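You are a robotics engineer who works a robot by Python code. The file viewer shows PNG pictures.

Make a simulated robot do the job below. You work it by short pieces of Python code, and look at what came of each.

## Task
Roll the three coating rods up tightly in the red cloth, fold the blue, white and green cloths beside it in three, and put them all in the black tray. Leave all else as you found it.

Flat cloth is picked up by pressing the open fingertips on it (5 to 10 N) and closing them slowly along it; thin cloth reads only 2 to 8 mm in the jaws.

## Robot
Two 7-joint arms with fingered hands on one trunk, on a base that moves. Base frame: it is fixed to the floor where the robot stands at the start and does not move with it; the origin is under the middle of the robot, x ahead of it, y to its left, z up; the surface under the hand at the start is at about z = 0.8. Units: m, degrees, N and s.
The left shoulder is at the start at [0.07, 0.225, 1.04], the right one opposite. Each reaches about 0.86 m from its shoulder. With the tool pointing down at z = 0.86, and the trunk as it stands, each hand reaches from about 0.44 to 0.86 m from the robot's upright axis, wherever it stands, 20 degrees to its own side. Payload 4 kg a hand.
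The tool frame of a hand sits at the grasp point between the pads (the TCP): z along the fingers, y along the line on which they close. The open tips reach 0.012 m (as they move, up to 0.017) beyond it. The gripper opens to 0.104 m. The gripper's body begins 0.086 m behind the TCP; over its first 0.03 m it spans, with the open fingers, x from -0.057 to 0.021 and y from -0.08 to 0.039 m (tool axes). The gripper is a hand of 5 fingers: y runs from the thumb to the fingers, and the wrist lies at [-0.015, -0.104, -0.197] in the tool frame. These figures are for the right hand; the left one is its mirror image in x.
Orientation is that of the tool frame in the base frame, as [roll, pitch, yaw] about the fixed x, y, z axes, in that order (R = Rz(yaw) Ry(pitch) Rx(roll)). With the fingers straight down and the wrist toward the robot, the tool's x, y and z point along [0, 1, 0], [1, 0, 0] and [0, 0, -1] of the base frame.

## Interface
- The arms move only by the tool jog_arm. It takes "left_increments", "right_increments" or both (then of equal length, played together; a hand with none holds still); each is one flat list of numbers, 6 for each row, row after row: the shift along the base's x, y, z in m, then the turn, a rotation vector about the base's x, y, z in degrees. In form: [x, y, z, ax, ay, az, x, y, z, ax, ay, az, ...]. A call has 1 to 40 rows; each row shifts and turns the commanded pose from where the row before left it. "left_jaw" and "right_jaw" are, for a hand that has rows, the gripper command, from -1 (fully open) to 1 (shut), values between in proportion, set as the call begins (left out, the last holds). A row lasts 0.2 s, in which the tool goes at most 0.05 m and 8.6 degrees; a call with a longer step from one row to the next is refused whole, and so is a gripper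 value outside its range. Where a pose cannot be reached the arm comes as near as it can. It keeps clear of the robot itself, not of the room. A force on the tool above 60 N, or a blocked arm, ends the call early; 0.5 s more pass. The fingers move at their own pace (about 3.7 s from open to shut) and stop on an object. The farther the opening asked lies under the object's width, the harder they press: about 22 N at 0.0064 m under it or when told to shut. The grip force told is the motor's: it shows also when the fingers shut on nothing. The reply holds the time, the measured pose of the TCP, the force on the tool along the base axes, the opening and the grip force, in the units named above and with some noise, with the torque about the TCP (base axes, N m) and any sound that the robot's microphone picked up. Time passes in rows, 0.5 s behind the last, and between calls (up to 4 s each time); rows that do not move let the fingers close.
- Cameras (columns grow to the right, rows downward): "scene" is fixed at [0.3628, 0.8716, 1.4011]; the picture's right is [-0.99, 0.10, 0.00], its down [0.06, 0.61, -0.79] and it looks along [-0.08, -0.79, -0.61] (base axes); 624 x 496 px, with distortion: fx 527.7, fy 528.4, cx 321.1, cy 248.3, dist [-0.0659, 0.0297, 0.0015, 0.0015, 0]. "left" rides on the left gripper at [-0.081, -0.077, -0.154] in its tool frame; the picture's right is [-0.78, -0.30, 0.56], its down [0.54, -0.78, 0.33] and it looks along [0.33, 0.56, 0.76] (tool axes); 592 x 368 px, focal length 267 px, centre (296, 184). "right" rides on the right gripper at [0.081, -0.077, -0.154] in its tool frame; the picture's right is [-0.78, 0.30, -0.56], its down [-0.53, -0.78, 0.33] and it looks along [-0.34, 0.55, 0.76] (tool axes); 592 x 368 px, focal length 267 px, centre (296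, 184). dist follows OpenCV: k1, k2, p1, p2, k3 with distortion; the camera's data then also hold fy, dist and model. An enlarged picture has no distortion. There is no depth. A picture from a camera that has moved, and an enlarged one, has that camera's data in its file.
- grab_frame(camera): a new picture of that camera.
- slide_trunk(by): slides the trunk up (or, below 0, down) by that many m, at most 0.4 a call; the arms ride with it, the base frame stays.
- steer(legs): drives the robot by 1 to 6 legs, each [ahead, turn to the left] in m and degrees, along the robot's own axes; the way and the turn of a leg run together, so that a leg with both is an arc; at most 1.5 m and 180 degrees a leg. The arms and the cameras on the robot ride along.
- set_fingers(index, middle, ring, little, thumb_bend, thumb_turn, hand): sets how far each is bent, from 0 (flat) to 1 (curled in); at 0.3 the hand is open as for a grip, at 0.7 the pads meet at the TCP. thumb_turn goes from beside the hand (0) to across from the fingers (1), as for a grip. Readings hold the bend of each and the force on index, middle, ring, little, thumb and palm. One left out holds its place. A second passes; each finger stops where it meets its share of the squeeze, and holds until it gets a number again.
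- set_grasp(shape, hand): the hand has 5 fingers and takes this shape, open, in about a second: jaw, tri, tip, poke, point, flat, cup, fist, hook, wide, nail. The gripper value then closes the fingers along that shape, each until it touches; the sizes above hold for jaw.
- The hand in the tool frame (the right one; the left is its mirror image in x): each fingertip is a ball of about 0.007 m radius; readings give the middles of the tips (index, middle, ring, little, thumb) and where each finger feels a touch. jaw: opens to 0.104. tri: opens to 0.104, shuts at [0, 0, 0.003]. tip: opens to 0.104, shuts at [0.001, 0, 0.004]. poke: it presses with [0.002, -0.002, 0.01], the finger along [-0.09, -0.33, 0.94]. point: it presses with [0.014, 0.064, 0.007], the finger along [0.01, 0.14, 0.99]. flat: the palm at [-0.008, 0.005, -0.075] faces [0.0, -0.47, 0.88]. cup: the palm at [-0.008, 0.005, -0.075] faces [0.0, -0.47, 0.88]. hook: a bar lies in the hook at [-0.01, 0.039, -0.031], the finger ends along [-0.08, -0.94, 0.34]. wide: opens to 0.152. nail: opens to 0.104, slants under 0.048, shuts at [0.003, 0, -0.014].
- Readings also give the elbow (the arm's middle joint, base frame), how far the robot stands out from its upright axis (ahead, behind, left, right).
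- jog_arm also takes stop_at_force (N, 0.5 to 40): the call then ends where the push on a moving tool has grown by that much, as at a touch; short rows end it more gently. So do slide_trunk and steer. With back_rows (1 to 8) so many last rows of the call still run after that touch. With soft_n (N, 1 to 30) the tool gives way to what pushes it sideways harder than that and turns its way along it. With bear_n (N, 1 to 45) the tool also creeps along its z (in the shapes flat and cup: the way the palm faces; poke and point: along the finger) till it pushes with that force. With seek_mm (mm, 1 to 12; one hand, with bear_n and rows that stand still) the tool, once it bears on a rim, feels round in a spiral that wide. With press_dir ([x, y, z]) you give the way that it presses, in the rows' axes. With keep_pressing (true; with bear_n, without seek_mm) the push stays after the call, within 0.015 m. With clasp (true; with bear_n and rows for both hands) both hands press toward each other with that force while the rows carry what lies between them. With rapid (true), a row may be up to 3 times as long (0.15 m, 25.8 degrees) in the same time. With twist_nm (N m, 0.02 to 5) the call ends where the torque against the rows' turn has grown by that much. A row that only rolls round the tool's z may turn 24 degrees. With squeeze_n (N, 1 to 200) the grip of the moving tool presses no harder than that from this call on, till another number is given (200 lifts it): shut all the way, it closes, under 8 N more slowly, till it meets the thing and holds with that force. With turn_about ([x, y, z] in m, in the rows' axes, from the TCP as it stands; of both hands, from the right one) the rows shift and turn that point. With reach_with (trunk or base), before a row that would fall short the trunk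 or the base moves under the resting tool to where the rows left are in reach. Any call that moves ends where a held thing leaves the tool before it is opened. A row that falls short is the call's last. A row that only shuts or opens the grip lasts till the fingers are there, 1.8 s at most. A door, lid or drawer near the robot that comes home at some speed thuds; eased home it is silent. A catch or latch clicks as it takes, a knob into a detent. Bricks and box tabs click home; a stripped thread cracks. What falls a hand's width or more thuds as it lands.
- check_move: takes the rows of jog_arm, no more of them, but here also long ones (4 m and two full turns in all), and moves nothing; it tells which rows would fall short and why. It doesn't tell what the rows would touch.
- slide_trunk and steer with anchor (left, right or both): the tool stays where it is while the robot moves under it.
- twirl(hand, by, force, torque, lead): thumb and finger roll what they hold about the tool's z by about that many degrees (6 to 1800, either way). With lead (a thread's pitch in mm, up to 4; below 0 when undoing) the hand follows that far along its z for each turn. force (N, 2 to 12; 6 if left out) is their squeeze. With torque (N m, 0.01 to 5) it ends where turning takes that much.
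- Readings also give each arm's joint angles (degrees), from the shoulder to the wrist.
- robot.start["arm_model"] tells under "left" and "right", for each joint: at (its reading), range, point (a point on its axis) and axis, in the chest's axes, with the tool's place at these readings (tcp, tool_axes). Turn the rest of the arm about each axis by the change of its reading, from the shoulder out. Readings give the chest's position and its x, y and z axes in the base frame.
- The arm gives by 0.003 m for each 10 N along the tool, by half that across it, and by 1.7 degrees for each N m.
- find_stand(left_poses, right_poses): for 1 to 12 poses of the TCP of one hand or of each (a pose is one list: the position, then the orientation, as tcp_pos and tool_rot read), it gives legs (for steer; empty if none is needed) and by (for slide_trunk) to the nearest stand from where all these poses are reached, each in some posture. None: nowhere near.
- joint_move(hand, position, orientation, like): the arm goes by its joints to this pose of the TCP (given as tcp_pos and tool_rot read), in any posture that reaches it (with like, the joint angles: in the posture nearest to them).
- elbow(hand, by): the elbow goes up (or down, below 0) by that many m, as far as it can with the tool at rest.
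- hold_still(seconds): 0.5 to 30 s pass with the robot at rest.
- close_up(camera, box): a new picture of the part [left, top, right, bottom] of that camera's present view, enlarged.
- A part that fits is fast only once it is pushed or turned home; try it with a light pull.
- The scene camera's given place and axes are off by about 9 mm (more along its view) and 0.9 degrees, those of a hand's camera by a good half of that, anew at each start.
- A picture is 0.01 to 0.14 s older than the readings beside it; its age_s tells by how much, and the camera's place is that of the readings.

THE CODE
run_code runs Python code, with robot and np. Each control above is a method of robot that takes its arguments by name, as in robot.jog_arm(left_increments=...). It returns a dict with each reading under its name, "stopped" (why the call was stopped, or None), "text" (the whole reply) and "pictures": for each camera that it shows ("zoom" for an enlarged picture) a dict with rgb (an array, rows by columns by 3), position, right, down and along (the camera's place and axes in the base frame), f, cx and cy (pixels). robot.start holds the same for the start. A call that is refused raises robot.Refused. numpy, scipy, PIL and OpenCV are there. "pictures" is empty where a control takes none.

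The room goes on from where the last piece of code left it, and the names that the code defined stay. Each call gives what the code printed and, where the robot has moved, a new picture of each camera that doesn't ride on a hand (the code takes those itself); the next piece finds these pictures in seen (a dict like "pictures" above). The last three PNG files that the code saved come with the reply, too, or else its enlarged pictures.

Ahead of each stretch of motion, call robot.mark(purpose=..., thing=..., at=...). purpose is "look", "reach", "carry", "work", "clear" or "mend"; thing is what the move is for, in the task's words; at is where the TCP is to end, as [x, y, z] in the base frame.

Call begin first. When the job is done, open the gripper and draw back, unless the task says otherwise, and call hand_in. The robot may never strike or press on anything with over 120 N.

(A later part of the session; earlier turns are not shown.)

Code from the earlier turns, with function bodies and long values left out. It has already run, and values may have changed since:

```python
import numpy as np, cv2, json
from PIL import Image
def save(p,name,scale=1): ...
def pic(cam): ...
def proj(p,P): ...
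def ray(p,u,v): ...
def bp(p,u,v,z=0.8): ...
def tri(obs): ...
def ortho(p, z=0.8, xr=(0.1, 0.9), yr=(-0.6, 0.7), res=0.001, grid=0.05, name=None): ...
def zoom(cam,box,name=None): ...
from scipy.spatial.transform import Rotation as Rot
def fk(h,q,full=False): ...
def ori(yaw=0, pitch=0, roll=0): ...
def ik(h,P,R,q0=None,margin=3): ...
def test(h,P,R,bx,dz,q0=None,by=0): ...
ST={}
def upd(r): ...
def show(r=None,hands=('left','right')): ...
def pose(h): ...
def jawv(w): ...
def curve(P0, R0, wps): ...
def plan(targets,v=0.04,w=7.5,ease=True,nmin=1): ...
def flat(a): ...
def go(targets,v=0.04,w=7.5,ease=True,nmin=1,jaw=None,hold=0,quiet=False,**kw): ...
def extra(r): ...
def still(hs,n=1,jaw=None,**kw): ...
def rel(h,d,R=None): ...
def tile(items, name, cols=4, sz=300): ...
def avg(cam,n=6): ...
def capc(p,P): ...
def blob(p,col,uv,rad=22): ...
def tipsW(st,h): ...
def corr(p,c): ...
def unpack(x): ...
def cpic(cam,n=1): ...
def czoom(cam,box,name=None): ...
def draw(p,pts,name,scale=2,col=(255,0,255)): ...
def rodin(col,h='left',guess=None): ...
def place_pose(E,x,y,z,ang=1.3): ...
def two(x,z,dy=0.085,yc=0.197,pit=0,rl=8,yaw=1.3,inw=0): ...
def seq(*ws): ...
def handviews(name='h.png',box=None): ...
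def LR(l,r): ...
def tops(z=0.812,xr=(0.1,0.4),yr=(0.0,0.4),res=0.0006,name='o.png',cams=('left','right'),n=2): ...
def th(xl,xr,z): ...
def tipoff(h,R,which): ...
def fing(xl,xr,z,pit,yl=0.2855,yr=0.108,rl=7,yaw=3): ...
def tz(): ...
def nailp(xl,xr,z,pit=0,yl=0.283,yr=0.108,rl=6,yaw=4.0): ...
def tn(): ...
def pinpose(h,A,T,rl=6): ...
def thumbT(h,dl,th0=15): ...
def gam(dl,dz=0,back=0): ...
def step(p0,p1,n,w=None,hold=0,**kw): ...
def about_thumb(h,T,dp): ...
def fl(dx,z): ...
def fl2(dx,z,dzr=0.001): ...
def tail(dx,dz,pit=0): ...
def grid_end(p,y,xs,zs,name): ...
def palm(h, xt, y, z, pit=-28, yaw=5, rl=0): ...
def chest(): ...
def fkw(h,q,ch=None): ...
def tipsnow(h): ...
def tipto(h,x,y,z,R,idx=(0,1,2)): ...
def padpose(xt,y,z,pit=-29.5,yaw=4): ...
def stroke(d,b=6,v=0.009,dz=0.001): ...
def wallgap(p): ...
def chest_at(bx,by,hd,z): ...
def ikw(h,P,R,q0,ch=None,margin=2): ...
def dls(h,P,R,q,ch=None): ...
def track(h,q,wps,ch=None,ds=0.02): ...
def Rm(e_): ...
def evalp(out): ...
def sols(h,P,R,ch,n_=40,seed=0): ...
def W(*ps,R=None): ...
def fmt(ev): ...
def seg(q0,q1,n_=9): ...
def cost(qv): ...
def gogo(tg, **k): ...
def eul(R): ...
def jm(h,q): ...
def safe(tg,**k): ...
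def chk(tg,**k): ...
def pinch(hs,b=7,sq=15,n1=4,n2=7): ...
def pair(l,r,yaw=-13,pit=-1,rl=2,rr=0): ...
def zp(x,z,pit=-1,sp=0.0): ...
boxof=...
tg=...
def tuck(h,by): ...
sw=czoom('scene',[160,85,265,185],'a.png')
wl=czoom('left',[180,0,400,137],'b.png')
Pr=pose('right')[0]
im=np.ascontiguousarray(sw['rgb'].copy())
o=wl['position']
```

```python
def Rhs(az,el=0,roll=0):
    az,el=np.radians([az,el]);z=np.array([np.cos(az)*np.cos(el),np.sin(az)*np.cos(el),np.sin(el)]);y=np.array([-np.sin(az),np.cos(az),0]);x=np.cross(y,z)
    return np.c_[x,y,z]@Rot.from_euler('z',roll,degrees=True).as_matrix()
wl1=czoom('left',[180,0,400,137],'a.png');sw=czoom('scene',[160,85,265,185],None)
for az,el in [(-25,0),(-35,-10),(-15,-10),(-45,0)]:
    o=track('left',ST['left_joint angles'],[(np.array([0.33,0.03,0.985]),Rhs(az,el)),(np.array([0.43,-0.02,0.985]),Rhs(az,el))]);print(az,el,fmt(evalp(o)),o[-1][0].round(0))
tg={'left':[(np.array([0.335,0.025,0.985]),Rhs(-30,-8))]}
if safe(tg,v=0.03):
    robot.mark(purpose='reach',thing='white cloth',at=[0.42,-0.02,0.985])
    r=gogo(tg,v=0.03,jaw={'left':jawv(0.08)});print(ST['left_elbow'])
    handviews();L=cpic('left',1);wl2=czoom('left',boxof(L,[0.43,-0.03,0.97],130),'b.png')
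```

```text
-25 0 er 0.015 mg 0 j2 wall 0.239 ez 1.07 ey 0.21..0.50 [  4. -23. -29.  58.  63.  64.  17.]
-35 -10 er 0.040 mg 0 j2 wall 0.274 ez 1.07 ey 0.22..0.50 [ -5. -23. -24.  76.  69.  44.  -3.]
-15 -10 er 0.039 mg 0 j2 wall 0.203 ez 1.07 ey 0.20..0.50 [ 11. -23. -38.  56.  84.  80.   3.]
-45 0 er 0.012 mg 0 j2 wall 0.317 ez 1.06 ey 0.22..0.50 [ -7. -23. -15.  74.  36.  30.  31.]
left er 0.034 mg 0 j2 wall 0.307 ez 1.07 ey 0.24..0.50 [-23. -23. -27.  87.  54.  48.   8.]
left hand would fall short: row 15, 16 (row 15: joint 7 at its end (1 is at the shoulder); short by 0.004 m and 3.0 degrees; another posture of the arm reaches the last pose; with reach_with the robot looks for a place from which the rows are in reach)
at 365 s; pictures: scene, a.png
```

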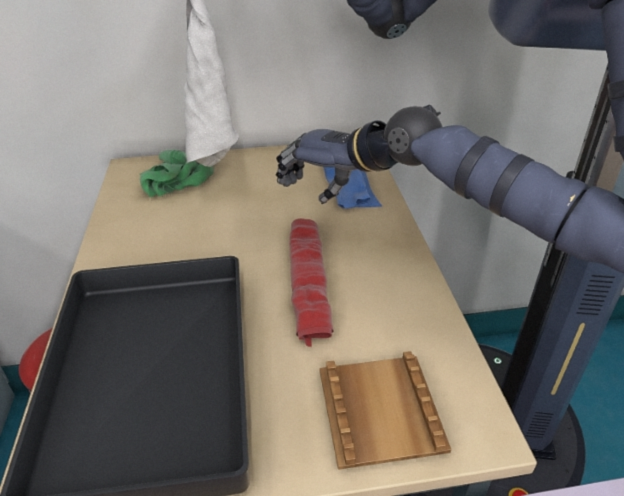

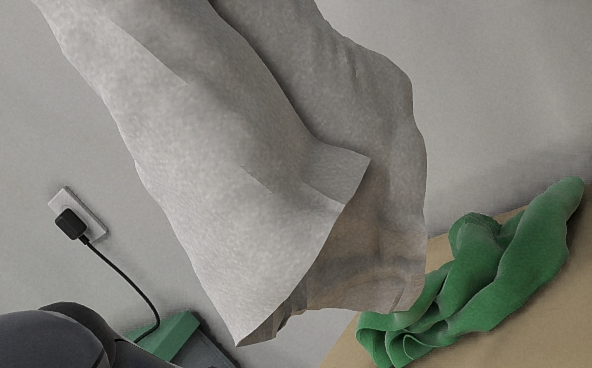

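```python
for ry,az,el,pos in [(-45,-50,-8,(0.47,0.04)),(-60,-55,-8,(0.47,0.04)),(-70,-45,-8,(0.45,0.06)),(-90,-40,-8,(0.44,0.06)),(-120,-35,-8,(0.42,0.06))]:
    Pr=np.array([*pos,1.22]);Rr_=ori(ry,-30 if ry>-80 else -20,0)
    K=Pr+Rot.from_euler('z',ry+10,degrees=True).apply([-0.045,0.02,-0.235]);Rl=Rhs(az,el)
    tg=LR([(K-0.09*Rl[:,2],Rl),(K+0.02*Rl[:,2],Rl)],[(Pr,Rr_),(Pr,Rr_)]);print(ry,az,K.round(3));safe(tg,v=0.03)
```

```text
-45 -50 [0.445 0.082 0.985]
left er 0.000 mg 1 j2 wall 0.414 ez 1.06 ey 0.24..0.51 [-11. -22.  -2.  91.  24.   4.  40.]
right er 0.000 mg 2 j6 wall 0.067 ez 1.12 ey -0.19..-0.05 [  48.  -15.  -52.   91.  -41. -113.   58.]
every row is in reach
-60 -55 [0.456 0.087 0.985]
left er 0.000 mg 8 j2 wall 0.435 ez 1.05 ey 0.27..0.51 [ -8. -15.  -4.  91.  28.   0.  42.]
right er 0.018 mg 0 j2 wall 0.065 ez 1.12 ey -0.19..-0.00 [  48.  -23.  -46.   76.  -55. -115.   62.]
every row is in reach
-70 -45 [0.445 0.109 0.985]
left er 0.008 mg 0 j2 wall 0.429 ez 1.07 ey 0.24..0.51 [-12. -23.   1.  93.  23.   5.  39.]
right er 0.093 mg 0 j2 wall 0.065 ez 1.12 ey -0.19..-0.00 [  48.  -23.  -42.   69.  -65. -115.   65.]
every row is in reach
-90 -40 [0.452 0.108 0.985]
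left er 0.037 mg 0 j2 wall 0.431 ez 1.06 ey 0.23..0.51 [-11. -23.   3.  90.  32.  10.  28.]
right er 0.200 mg 0 j2 wall 0.064 ez 1.12 ey -0.19..-0.00 [  53.  -23.  -24.   59.  -76. -115.   71.]
left hand would fall short: row 15 (row 15: joint 7 at its end (1 is at the shoulder); short by 0.005 m and 3.0 degrees; another posture of the arm reaches the last pose; with reach_with the robot looks for a place from which the rows are in reach)
right hand would fall short: row 14, 15 (row 14: the arm would meet the robot's body; short by 0.002 m and 6.0 degrees; no clear posture reaches the last pose from here; it does with the tool turned by [15.0, 0.0, 0.0] degrees about the base axes; with reach_with the robot looks for a place from which the rows are in reach)
-120 -35 [0.454 0.095 0.985]
left er 0.035 mg 0 j2 wall 0.381 ez 1.06 ey 0.23..0.51 [ -9. -23.  -5.  86.  57.  22.   6.]
right er 0.325 mg 0 j2 wall 0.063 ez 1.12 ey -0.19..-0.00 [  61.  -23.    6.   50. -105. -115.   80.]
left hand would fall short: row 16 (row 16: joint 7 at its end (1 is at the shoulder); short by 0.006 m and 3.0 degrees; another posture of the arm reaches the last pose; with reach_with the robot looks for a place from which the rows are in reach)
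right hand would fall short: row 11, 12, 13, 14, 15, 16 (row 11: the arm would meet the robot's body; short by 0.005 m and 7.0 degrees; no clear posture reaches the last pose from here; it does with the tool turned by [26.0, -15.0, 0.0] degrees about the base axes; with reach_with the robot looks for a place from which the rows are in reach)
at 365 s; pictures: scene
```

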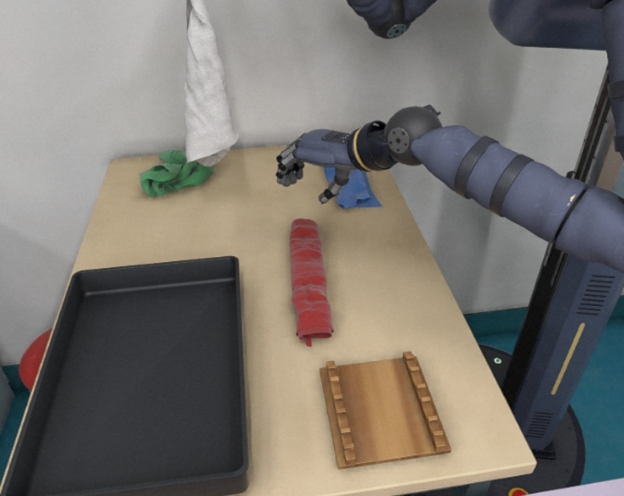

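```python
Pr=np.array([0.47,0.05,1.195]);Rr_=ori(-52,-42,0)
K=Pr+Rot.from_euler('z',-42,degrees=True).apply([-0.045,0.02,-0.235]);Rl=Rhs(-55,-10);print(K)
tg=LR([(K-0.09*Rl[:,2],Rl)],[(Pr,Rr_)])
if safe(tg,v=0.025):
    robot.mark(purpose='reach',thing='white cloth',at=list(K.round(3)))
    r=gogo(tg,v=0.022,w=6,jaw={'left':jawv(0.08)},hold=6);print(ST['left_elbow'],ST['right_elbow'])
    handviews();L=cpic('left',1);wl2=czoom('left',boxof(L,K,130),'b.png');S=cpic('scene',1);sw=czoom('scene',boxof(S,K,70),'a.png')
```

```text
[0.44994109 0.09497377 0.96      ]
left er 0.000 mg 17 j4 wall 0.533 ez 1.06 ey 0.36..0.51 [-24.  -3.  -4. 106.  33.  -0.  46.]
right er 0.000 mg 4 j6 wall 0.066 ez 1.12 ey -0.19..-0.03 [  44.  -18.  -58.   81.  -56. -111.   66.]
every row is in reach
t 369.9 stopped None base [-0.0932, 0.1474, -14.1] chest z 1.3662
  left [0.3994, 0.1669, 0.9752] [-178.8, 80.0, 126.4] F [0.8, 1.8, 5.3] w 0.0817 g 0.0 ff [0.0, 0.0, 0.0, 0.0, 0.0, 0.0] q [-23.9, -3.2, -4.2, 105.9, 33.4, -0.4, 46.0]
  right [0.4702, 0.0508, 1.1938] [138.2, -0.2, 38.1] F [-1.5, 0.3, 0.4] w 0.0 g 15.0 ff [0.0, 0.0, 0.0, 0.0, 0.0, 0.0] q [48.3, -15.4, -62.9, 80.9, -48.7, -115.2, 70.0]
[-0.09, 0.358, 1.057] [0.176, -0.043, 1.165]
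at 371 s; pictures: scene, h.png, b.png, a.png
```

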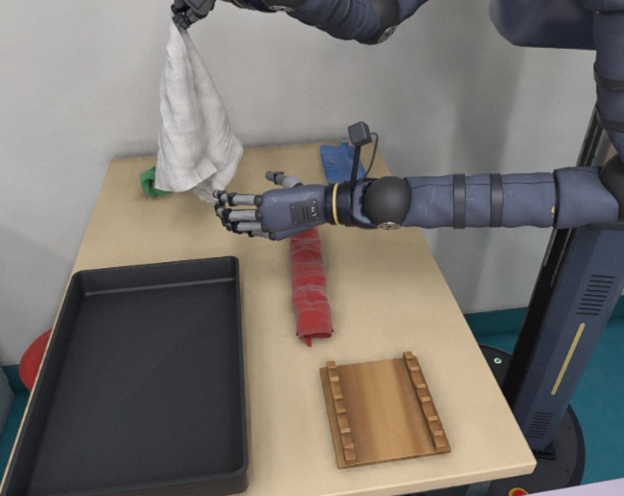

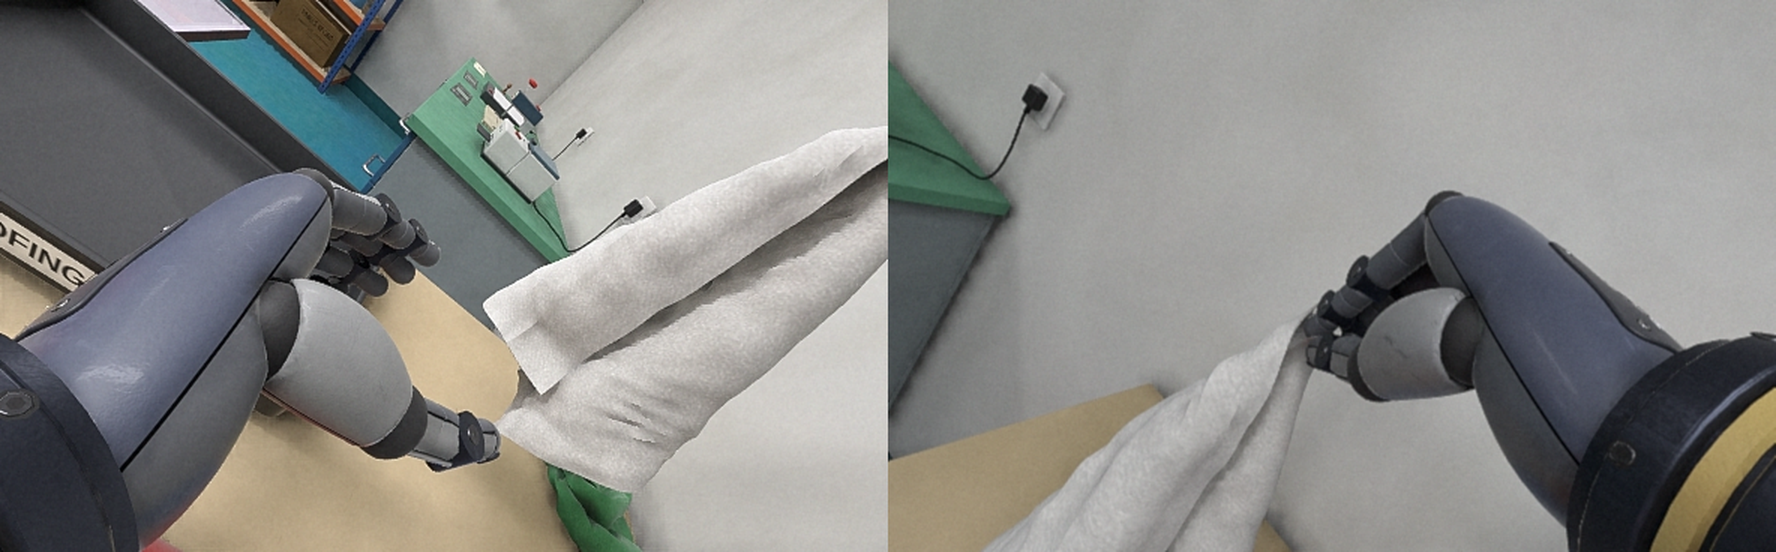

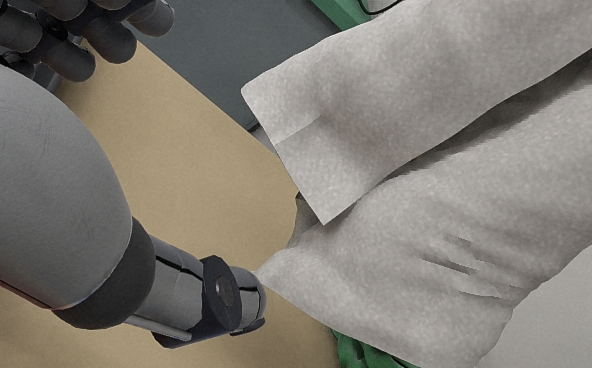

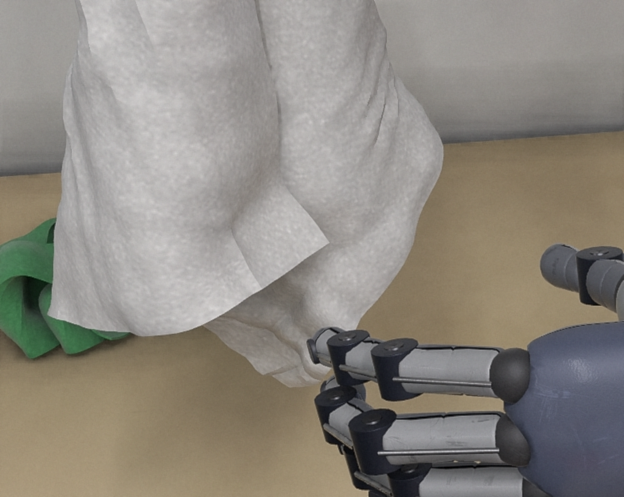

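```python
pts={}
for nm,a_,b_ in [('C1',(325,226),(329,242)),('crease bottom',(273,147),(260,288)),('crease top',(321,117),(232,231)),('edge kink',(392,172),(278,178)),('lobe',(242,92),(185,331)),('D',(257,272),(300,385)),('side',(480,360),(443,150)),('ripple',(450,266),(378,135))]:
    X,er=tri([(wl2,*a_),(sw,*b_)]);pts[nm]=X;print(nm,X.round(4),np.round(er[0],4),'dist',np.linalg.norm(X-pose('right')[0]).round(3))
nrm=np.cross(pts['crease bottom']-pts['C1'],pts['edge kink']-pts['C1']);print(nrm/np.linalg.norm(nrm))
print(tipsW(ST,'left').round(3))
```

```text
C1 [0.448  0.0723 0.9535] 0.0015 dist 0.242
crease bottom [0.472  0.1033 0.9527] 0.001 dist 0.247
crease top [0.4794 0.0981 0.9752] 0.0018 dist 0.224
edge kink [0.4635 0.068  0.9831] 0.0046 dist 0.212
lobe [0.4987 0.1219 0.9484] 0.0018 dist 0.257
D [0.4719 0.0501 0.8831] 0.0079 dist 0.311
side [0.4025 0.0303 0.9758] 0.0086 dist 0.229
ripple [0.4261 0.0478 0.9876] 0.0041 dist 0.211
[ 0.70046738 -0.55485863 -0.44886229]
[[0.441 0.19  0.98 ]
 [0.439 0.192 0.964]
 [0.436 0.198 0.947]
 [0.426 0.212 0.937]
 [0.362 0.137 0.975]]
at 371 s; pictures: none, as the robot has not moved
```

```python
q=np.array(ST['right_joint angles']);q2=q.copy();q2[6]+=48;q2[5]+=8
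P0,R0,_=fkw('right',q);P1,R1,_=fkw('right',q2);Pr,Rr0=pose('right');Rn=R1@R0.T@Rr0;print(P1-P0,eul(Rn),Rn[:,2])
tg=LR([(np.array([0.395,0.175,0.968]),Rhs(-46,-8))],[(Pr+[0,0.012,0.0],Rn)])
if safe(tg,v=0.02):
    r=gogo(tg,v=0.02,w=5,jaw={'left':jawv(0.036)},hold=8);print(ST['left_elbow'],ST['right_elbow'])
    K=np.array([0.46,0.085,0.955])
    handviews();L=cpic('left',1);wl2=czoom('left',boxof(L,K,110),'b.png');S=cpic('scene',1);sw=czoom('scene',boxof(S,K,60),'a.png')
```

```text
[0.03923491 0.03049076 0.03401276] [139.79524448106304, -48.786434571440914, 36.06059108210578] [ 0.84448366 -0.18367154 -0.50322567]
left er 0.000 mg 13 j2 wall 0.509 ez 1.06 ey 0.32..0.34 [-26. -10.  -2. 103.  31.   8.  44.]
right er 0.000 mg 1 j6 wall 0.147 ez 1.12 ey -0.05..-0.04 [  37.  -12.  -62.   90.  -58. -105.  115.]
every row is in reach
t 375.0 stopped None base [-0.0932, 0.1474, -14.1] chest z 1.3674
  left [0.3954, 0.1753, 0.9683] [-179.3, 82.0, 134.5] F [-0.1, 0.8, 5.1] w 0.0356 g 0.1 ff [0.0, 0.0, 0.0, 0.0, 0.0, 0.0] q [-25.4, -7.9, -4.5, 103.0, 45.6, 9.3, 31.6]
  right [0.4706, 0.0627, 1.1938] [139.6, -48.8, 35.9] F [-1.6, -1.1, 0.7] w 0.0 g 14.8 ff [0.1, 0.0, 0.0, 0.1, 0.1, 0.1] q [47.9, -7.4, -72.2, 90.0, -43.6, -115.0, 123.4]
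[-0.103, 0.334, 1.064] [0.171, -0.086, 1.154]
at 377 s; pictures: scene, h.png, b.png, a.png
```

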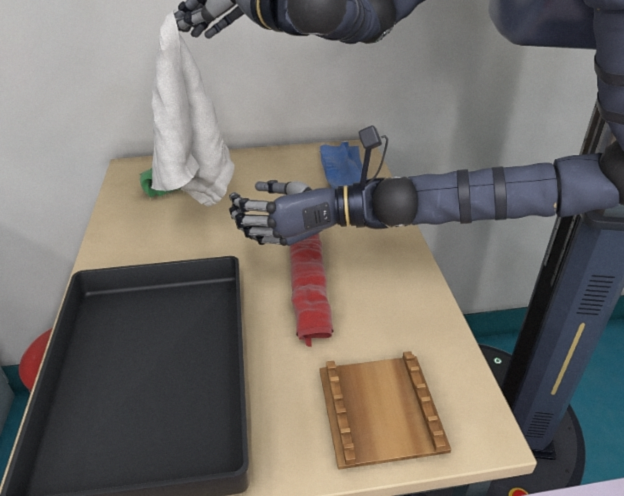

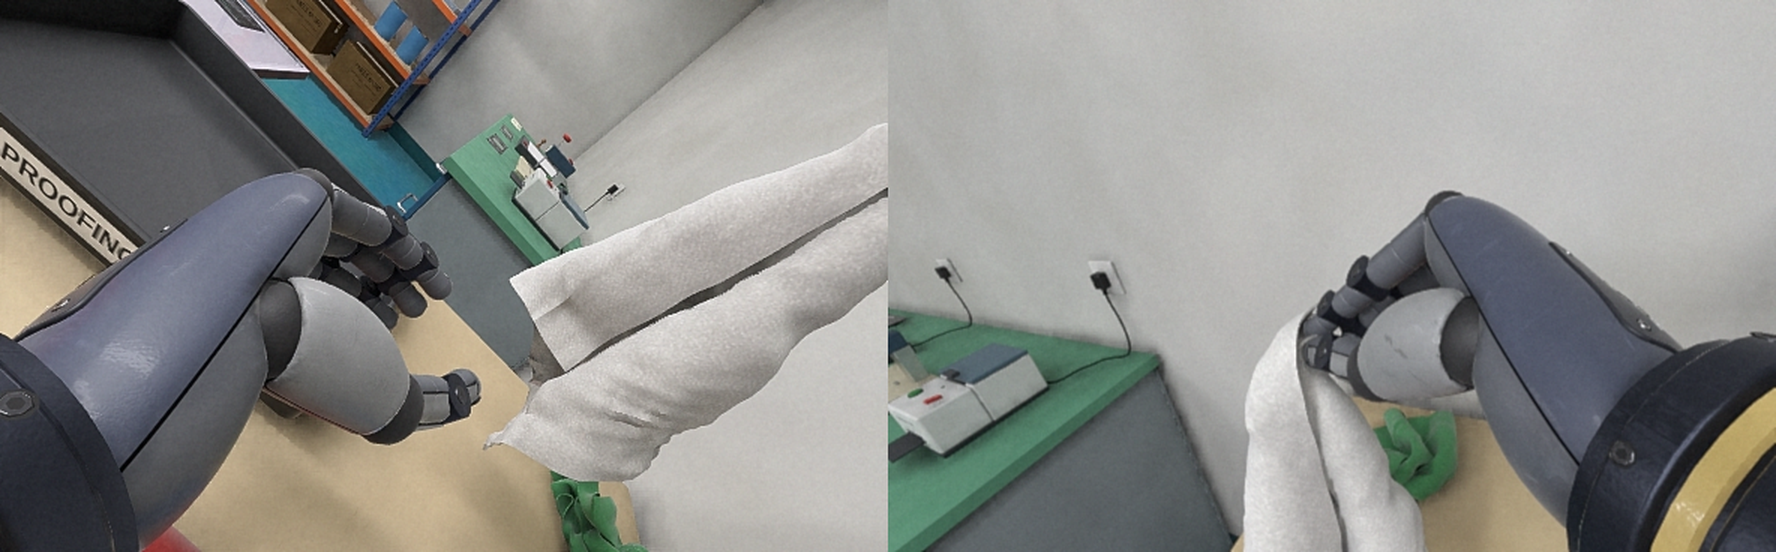

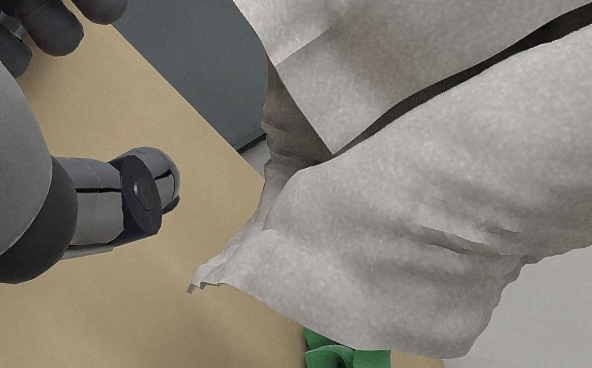

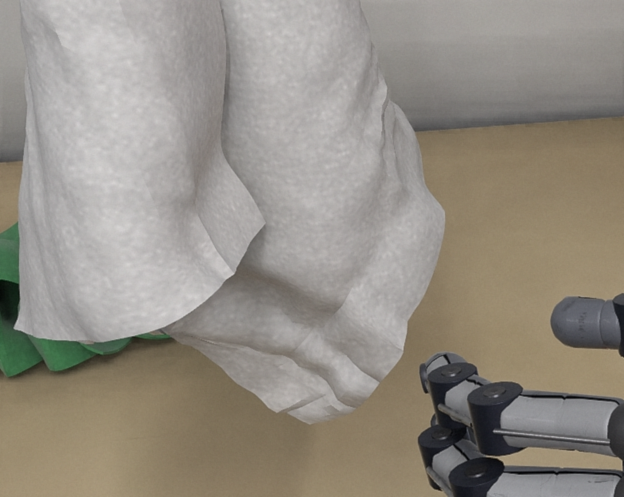

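```python
for nm,a_,b_ in [('C1',(332,154),(264,225)),('crease bottom',(275,66),(233,274)),('crease top',(331,28),(197,212)),('edge kink',(398,103),(223,153)),('D',(190,292),(310,423)),('D2',(195,270),(345,412)),('side',(462,357),(444,210))]:
    X,er=tri([(wl2,*a_),(sw,*b_)]);pts[nm]=X;print(nm,X.round(4),np.round(er[0],4),'dist',np.linalg.norm(X-pose('right')[0]).round(3))
Rr=cpic('right',1);czoom('right',[200,180,400,368],'a.png');czoom('scene',[130,0,270,111],'b.png');
```

```text
C1 [0.4755 0.0806 0.9657] 0.0015 dist 0.229
crease bottom [0.4817 0.1191 0.9705] 0.0014 dist 0.231
crease top [0.4894 0.1168 0.9926] 0.0025 dist 0.209
edge kink [0.4841 0.0809 0.9937] 0.0028 dist 0.201
D [0.4747 0.0572 0.8738] 0.0011 dist 0.32
D2 [0.4606 0.0755 0.8922] 0.0038 dist 0.302
side [0.4191 0.0421 0.9629] 0.0161 dist 0.237
at 377 s; pictures: a.png, b.png
```

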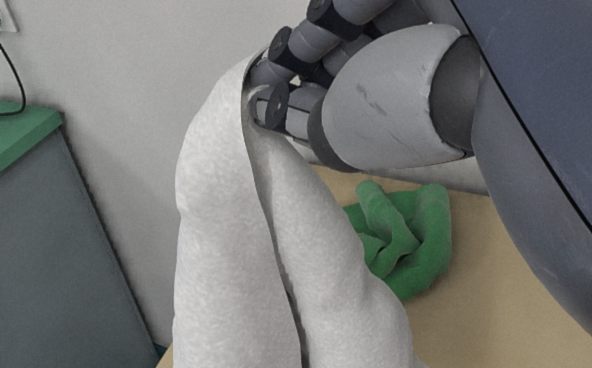

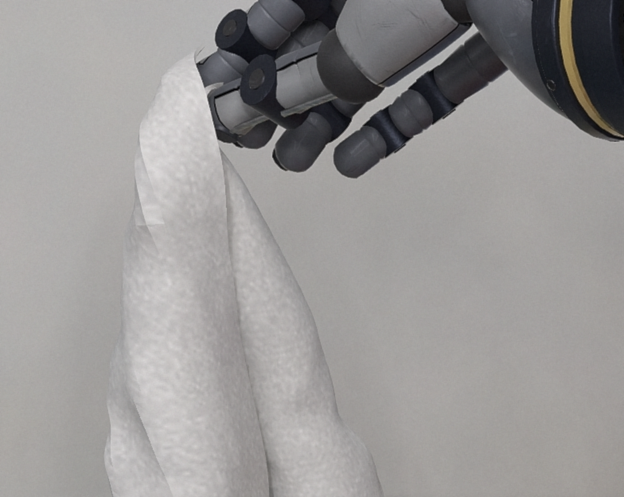

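```python
q=np.array(ST['right_joint angles']);Pr,Rr0=pose('right');P0,R0,pts0=fkw('right',q)
ax=pts0[6]-pts0[5];ax/=np.linalg.norm(ax);print(ax)
def rollR(a): return Rot.from_rotvec(ax*np.radians(a)).as_matrix()@Rr0
q2=q.copy();q2[6]-=30;print(Rot.from_matrix(fkw('right',q2)[1]@R0.T).as_rotvec(degrees=True))
sg=np.sign(Rot.from_matrix(fkw('right',q2)[1]@R0.T).as_rotvec()@ax)
tg={'right':[(Pr+[-0.002,-0.01,0],rollR(sg*55)),(Pr+[-0.005,-0.02,0],rollR(sg*110))]};print(tg['right'][1][1].round(2))
if safe(tg,v=0.02,w=6):
    r=gogo(tg,v=0.02,w=6,hold=8);print(ST['left_elbow'],ST['right_elbow'])
    K=np.array([0.45,0.07,0.955])
    handviews();L=cpic('left',1);wl2=czoom('left',boxof(L,K,130),'b.png');S=cpic('scene',1);sw=czoom('scene',boxof(S,K,70),'a.png')
```

```text
[ 0.7054936  -0.69437312 -0.1418617 ]
[-21.15790823  20.83767398   4.25843417]
[[ 0.26  0.95  0.16]
 [ 0.44  0.04 -0.9 ]
 [-0.86  0.3  -0.41]]
right er 0.003 mg 0 j6 wall 0.148 ez 1.16 ey -0.09..-0.07 [  59.  -11.  -77.   79.  -30. -115.   21.]
every row is in reach
at 377 s; pictures: scene
```

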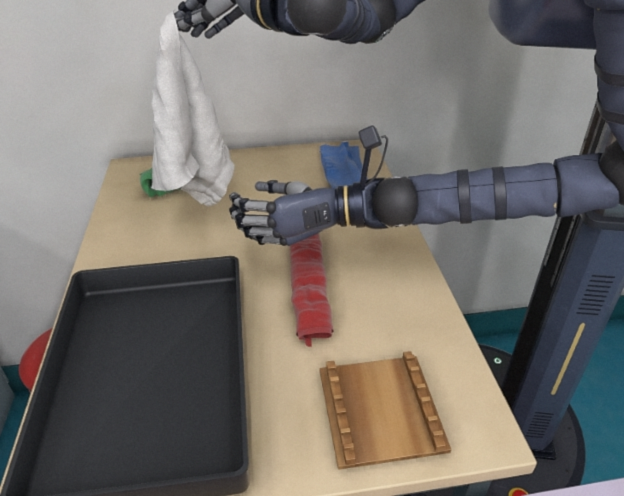

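```python
r=gogo(tg,v=0.02,w=6,hold=8);print(ST['left_elbow'],ST['right_elbow'])
K=np.array([0.45,0.07,0.955])
handviews();L=cpic('left',1);wl2=czoom('left',boxof(L,K,130),'b.png');S=cpic('scene',1);sw=czoom('scene',boxof(S,K,70),'a.png')
```

```text
t 382.2 stopped None base [-0.0932, 0.1474, -14.1] chest z 1.3667
  right [0.466, 0.0419, 1.1942] [143.5, 59.4, 59.8] F [-0.8, 2.1, 1.1] w 0.0 g 15.1 ff [0.0, 0.0, 0.0, 0.0, 0.1, 0.1] q [59.4, -11.2, -77.0, 79.3, -29.7, -115.2, 21.1]
[-0.103, 0.333, 1.063] [0.208, -0.073, 1.208]
at 383 s; pictures: scene, h.png, b.png, a.png
```

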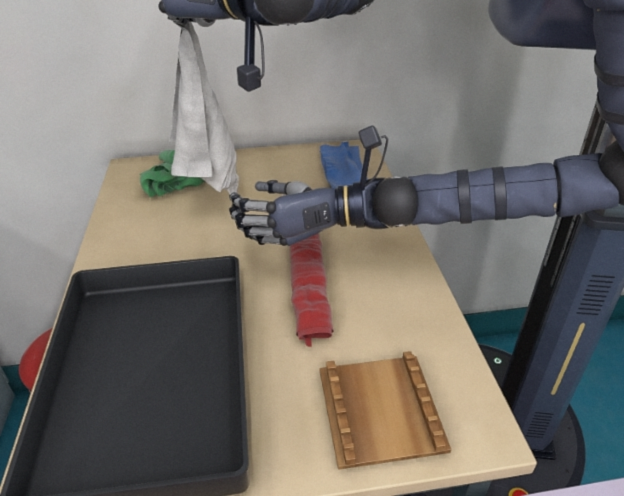

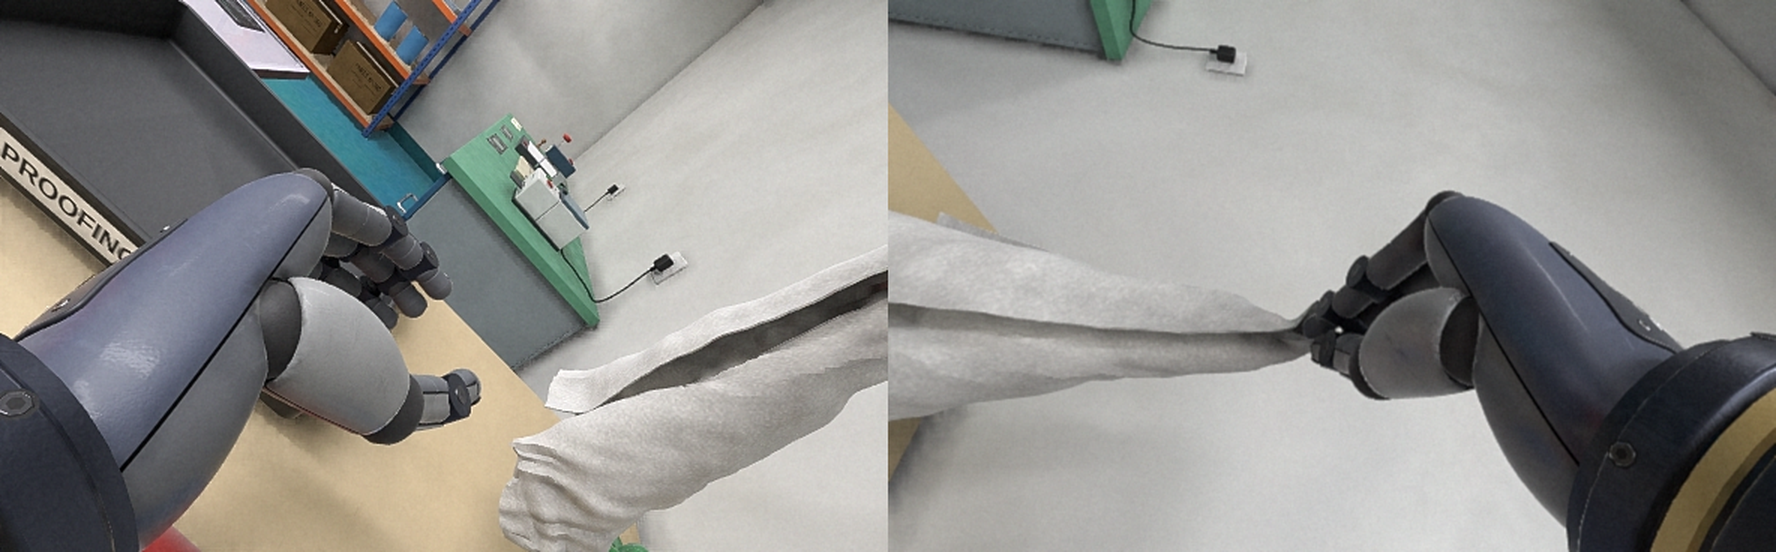

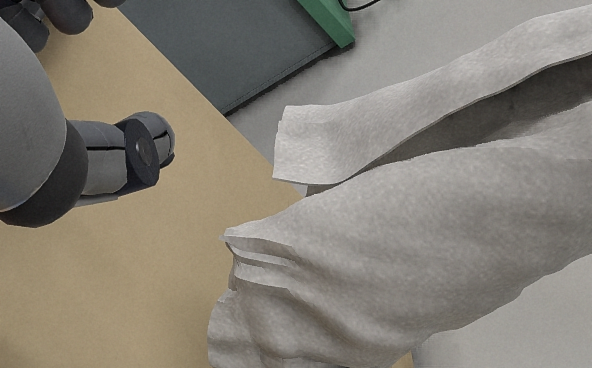

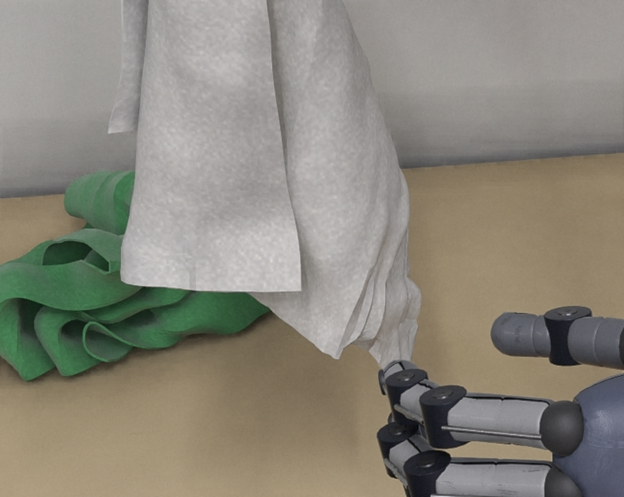

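```python
wl2=czoom('left',boxof(L,K,130),'b.png');sw=czoom('scene',boxof(S,K,70),'a.png')
for nm,a_,b_ in [('C1',(273,178),(301,290)),('lobe',(286,106),(122,282)),('pleat',(224,236),(336,358))]:
    X,er=tri([(wl2,*a_),(sw,*b_)]);pts[nm]=X;print(nm,X.round(4),np.round(er[0],4),'dist',np.linalg.norm(X-pose('right')[0]).round(3))
def epi(p,uv,q_,curve_):
    o=p['position'];d=bp(p,*uv,0.5)-o;d/=np.linalg.norm(d)
    if d@p['along']<0: d=-d
    cu=np.array(curve_,float);cu=np.concatenate([np.linspace(a,b,60) for a,b in zip(cu[:-1],cu[1:])])
    Xs=o+np.outer(np.arange(0.1,0.6,0.0005),d);U=proj(q_,Xs);D=np.linalg.norm(U[:,None]-cu[None],axis=2);i=D.min(1).argmin();return Xs[i].round(4),round(D.min(),1)
for uv in [(330,184),(380,157),(445,115),(540,68)]: print(uv,epi(wl2,uv,sw,[(301,290),(299,250),(288,200),(284,150),(275,80),(268,0)]))
```

```text
C1 [0.4582 0.0731 0.9432] 0.0014 dist 0.253
lobe [0.5266 0.0606 0.9427] 0.0001 dist 0.259
pleat [0.45   0.0649 0.9081] 0.0025 dist 0.287
(330, 184) (array([0.4591, 0.0569, 0.962 ]), np.float64(0.3))
(380, 157) (array([0.4589, 0.0579, 0.9867]), np.float64(0.6))
(445, 115) (array([0.4574, 0.0626, 1.0178]), np.float64(0.4))
(540, 68) (array([0.4555, 0.0636, 1.0538]), np.float64(0.4))
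at 383 s; pictures: b.png, a.png
```

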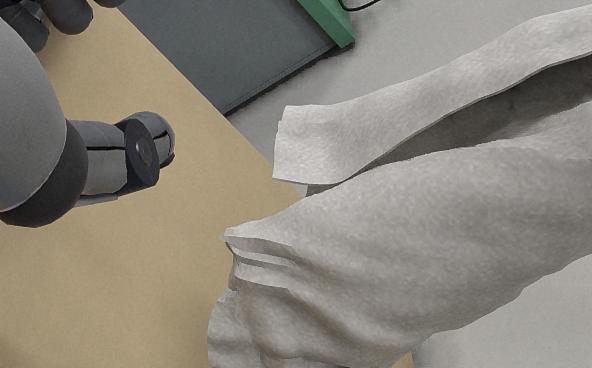

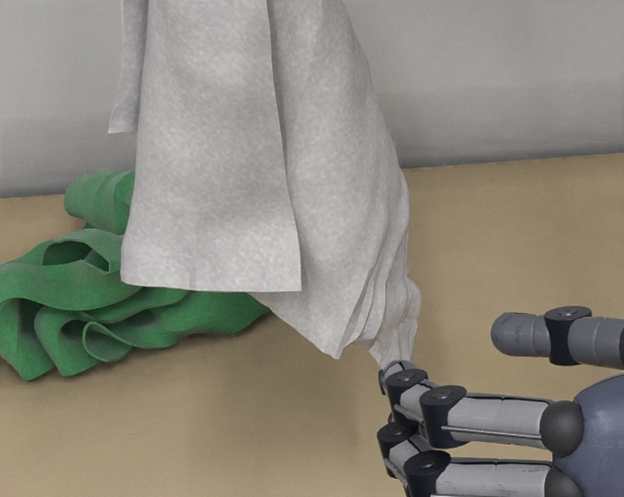

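```python
Rl=Rhs(-42,-5,25)
def thumb_at(h,X,R): return (np.array(X,float)-R@np.array(ST[h+'_fingertips'][4]),R)
tg={'left':[thumb_at('left',(0.425,0.082,0.938),Rl),thumb_at('left',(0.452,0.064,0.940),Rl),thumb_at('left',(0.474,0.054,0.950),Rl)]}
if safe(tg,v=[0.02,0.01,0.007]):
    robot.mark(purpose='reach',thing='white cloth',at=list(tg['left'][-1][0].round(3)))
    r=gogo(tg,v=[0.02,0.01,0.007],hold=2);print(tipsW(ST,'left').round(3))
    K=np.array([0.47,0.07,0.955])
    handviews();L=cpic('left',1);wl2=czoom('left',boxof(L,K,100),'b.png');S=cpic('scene',1);sw=czoom('scene',boxof(S,K,60),'a.png')
```

```text
left er 0.000 mg 15 j2 wall 0.403 ez 1.04 ey 0.30..0.34 [  1.  -8. -15.  68.  33.  38.  28.]
every row is in reach
t 386.0 stopped None base [-0.0932, 0.1474, -14.1] chest z 1.3665
  left [0.4884, 0.0725, 0.9616] [101.4, 64.4, 58.5] F [-0.3, 2.1, 3.8] w 0.0356 g 0.1 ff [0.0, 0.0, 0.1, 0.0, 0.1, 0.0] q [3.3, -1.4, -25.9, 67.9, 49.5, 42.9, 19.6]
[[0.505 0.084 0.977]
 [0.509 0.091 0.961]
 [0.512 0.099 0.948]
 [0.507 0.115 0.936]
 [0.474 0.054 0.95 ]]
at 386 s; pictures: scene, h.png, b.png, a.png
```

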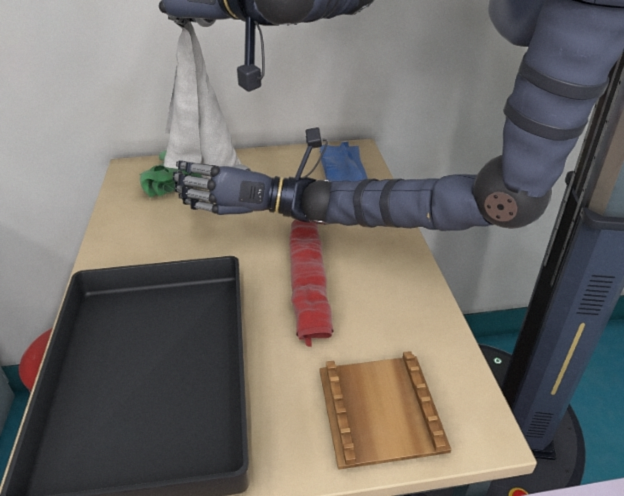

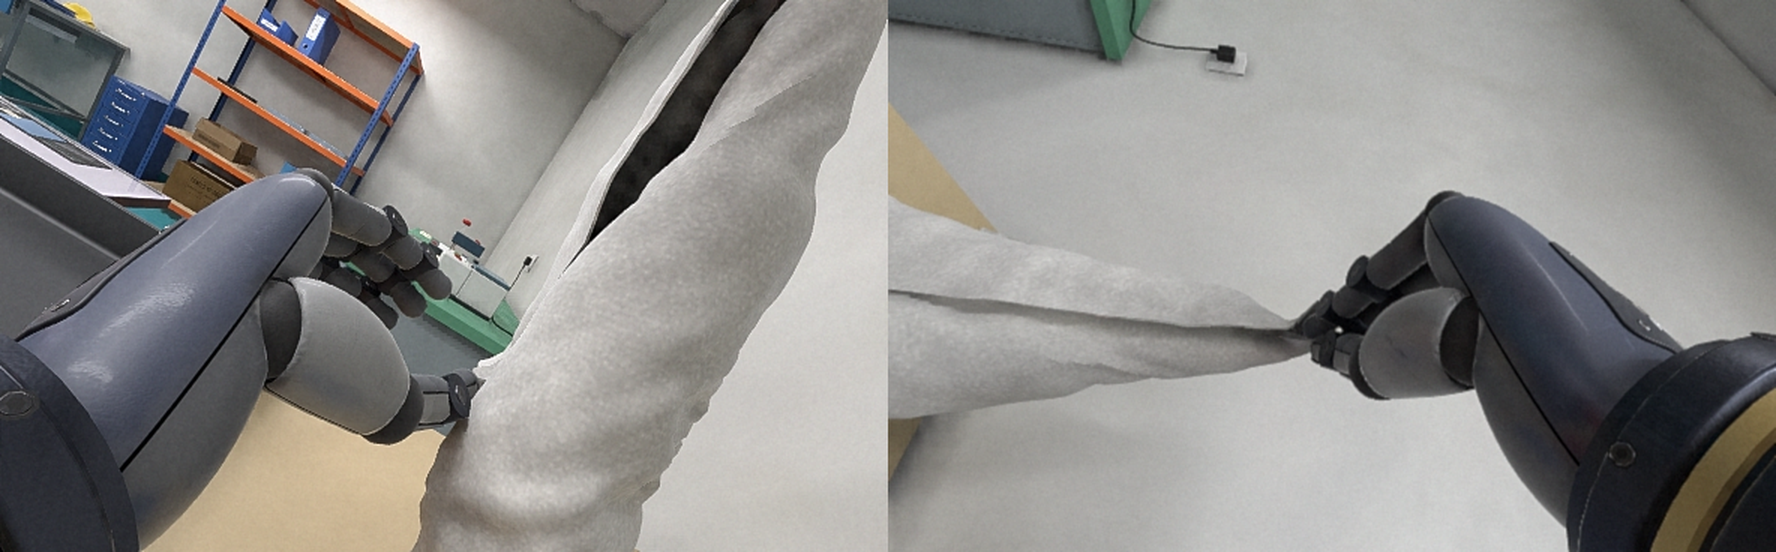

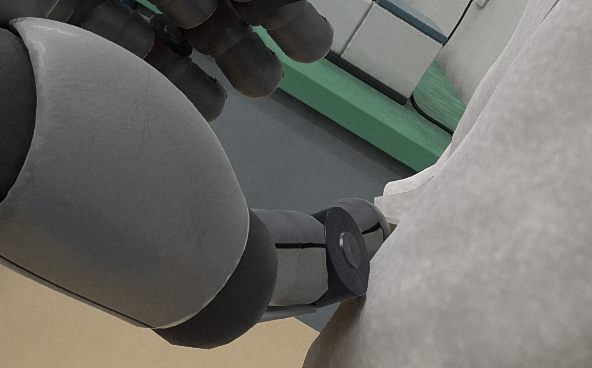

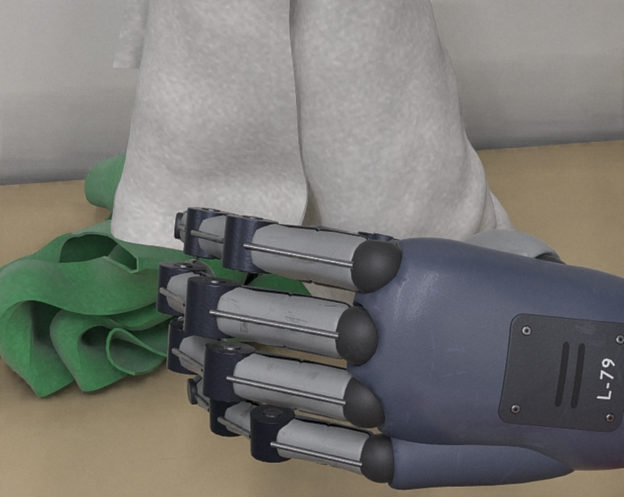

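```python
Rl=Rhs(-63,-3,28)
tg={'left':[thumb_at('left',(0.477,0.050,0.949),Rhs(-56,-4,27)),thumb_at('left',(0.480,0.043,0.958),Rl)]}
if safe(tg,v=0.007,w=3):
    r=gogo(tg,v=0.007,w=3,hold=2);print(tipsW(ST,'left').round(3))
    K=np.array([0.48,0.055,0.96])
    handviews();L=cpic('left',1);wl2=czoom('left',boxof(L,K,90),'b.png');S=cpic('scene',1);sw=czoom('scene',boxof(S,K,60),'a.png')
```

```text
left er 0.000 mg 25 j2 wall 0.416 ez 1.04 ey 0.34..0.39 [ 14.  13. -41.  64.  44.  39.  43.]
every row is in reach
t 388.5 stopped None base [-0.0932, 0.1474, -14.1] chest z 1.3665
  left [0.5, 0.0553, 0.9705] [96.2, 61.7, 32.6] F [0.3, 3.2, 4.3] w 0.0356 g 0.0 ff [0.0, 0.0, 0.0, 0.0, 0.1, 0.0] q [13.7, 12.7, -40.6, 63.7, 43.2, 39.5, 43.1]
[[0.519 0.06  0.987]
 [0.526 0.065 0.972]
 [0.532 0.072 0.958]
 [0.534 0.088 0.946]
 [0.48  0.043 0.958]]
at 389 s; pictures: scene, h.png, b.png, a.png
```

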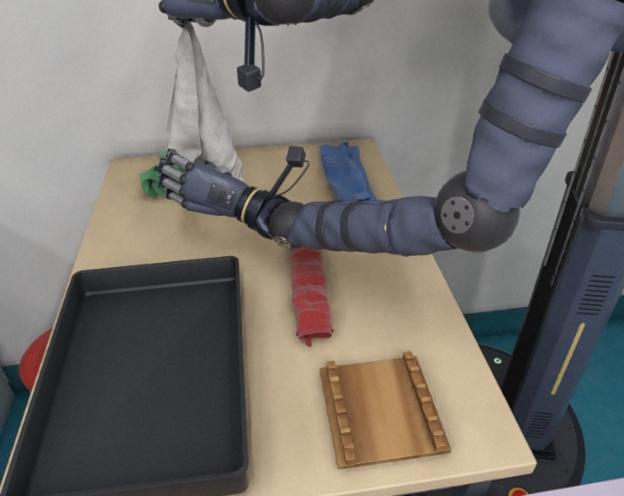

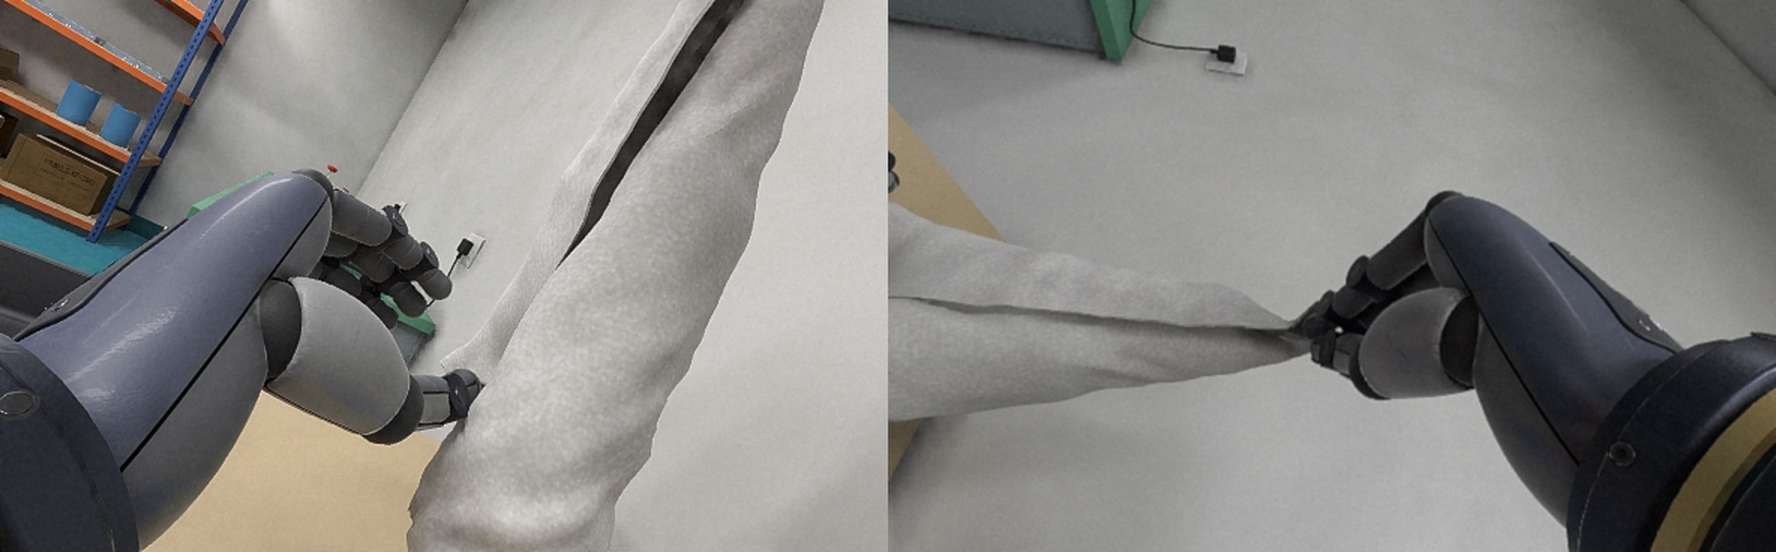

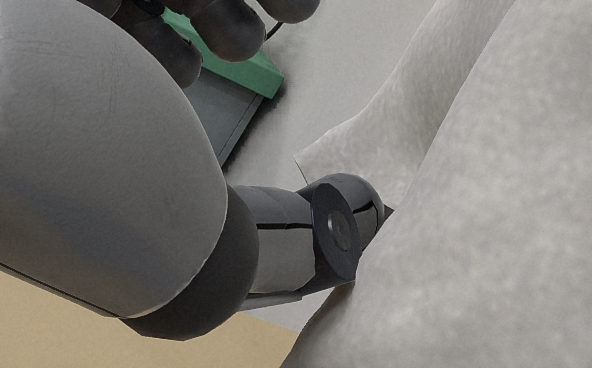

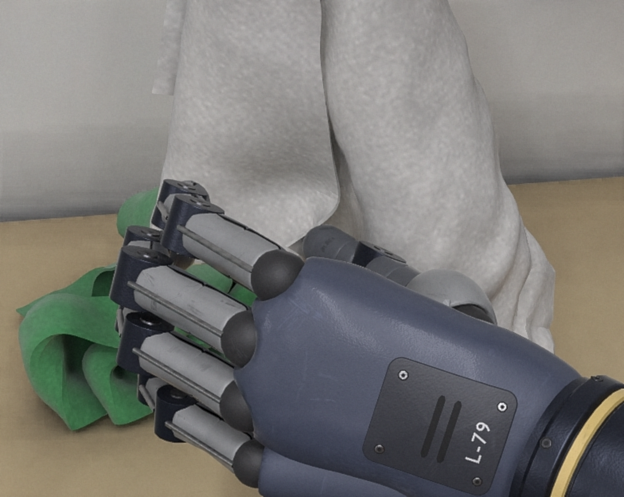

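```python
Rl=Rhs(-58,-3,12)
tg={'left':[thumb_at('left',(0.455,0.075,0.962),Rhs(-61,-3,24)),thumb_at('left',(0.432,0.088,1.0),Rhs(-59,-3,16)),thumb_at('left',(0.430,0.085,1.035),Rl)]}
if safe(tg,v=0.015,w=4):
    robot.mark(purpose='mend',thing='white cloth',at=list(tg['left'][-1][0].round(3)))
    r=gogo(tg,v=0.015,w=4,hold=8);print(tipsW(ST,'left').round(3))
    K=np.array([0.46,0.06,1.01])
    handviews();L=cpic('left',1);wl2=czoom('left',boxof(L,K,170),'b.png');S=cpic('scene',1);sw=czoom('scene',boxof(S,K,90),'a.png')
```

```text
left er 0.000 mg 27 j2 wall 0.463 ez 1.04 ey 0.38..0.42 [-10.   4. -17. 100.  60.  11.  19.]
every row is in reach
t 392.3 stopped None base [-0.0932, 0.1474, -14.1] chest z 1.3665
  left [0.4503, 0.1005, 1.0406] [104.3, 77.6, 45.8] F [1.1, 1.5, 6.0] w 0.0356 g 0.1 ff [0.0, 0.0, 0.1, 0.0, 0.1, 0.0] q [-9.8, 3.8, -16.3, 99.8, 58.7, 10.2, 20.4]
[[0.472 0.109 1.052]
 [0.475 0.112 1.034]
 [0.477 0.117 1.019]
 [0.474 0.132 1.005]
 [0.43  0.085 1.035]]
at 394 s; pictures: scene, h.png, b.png, a.png
```

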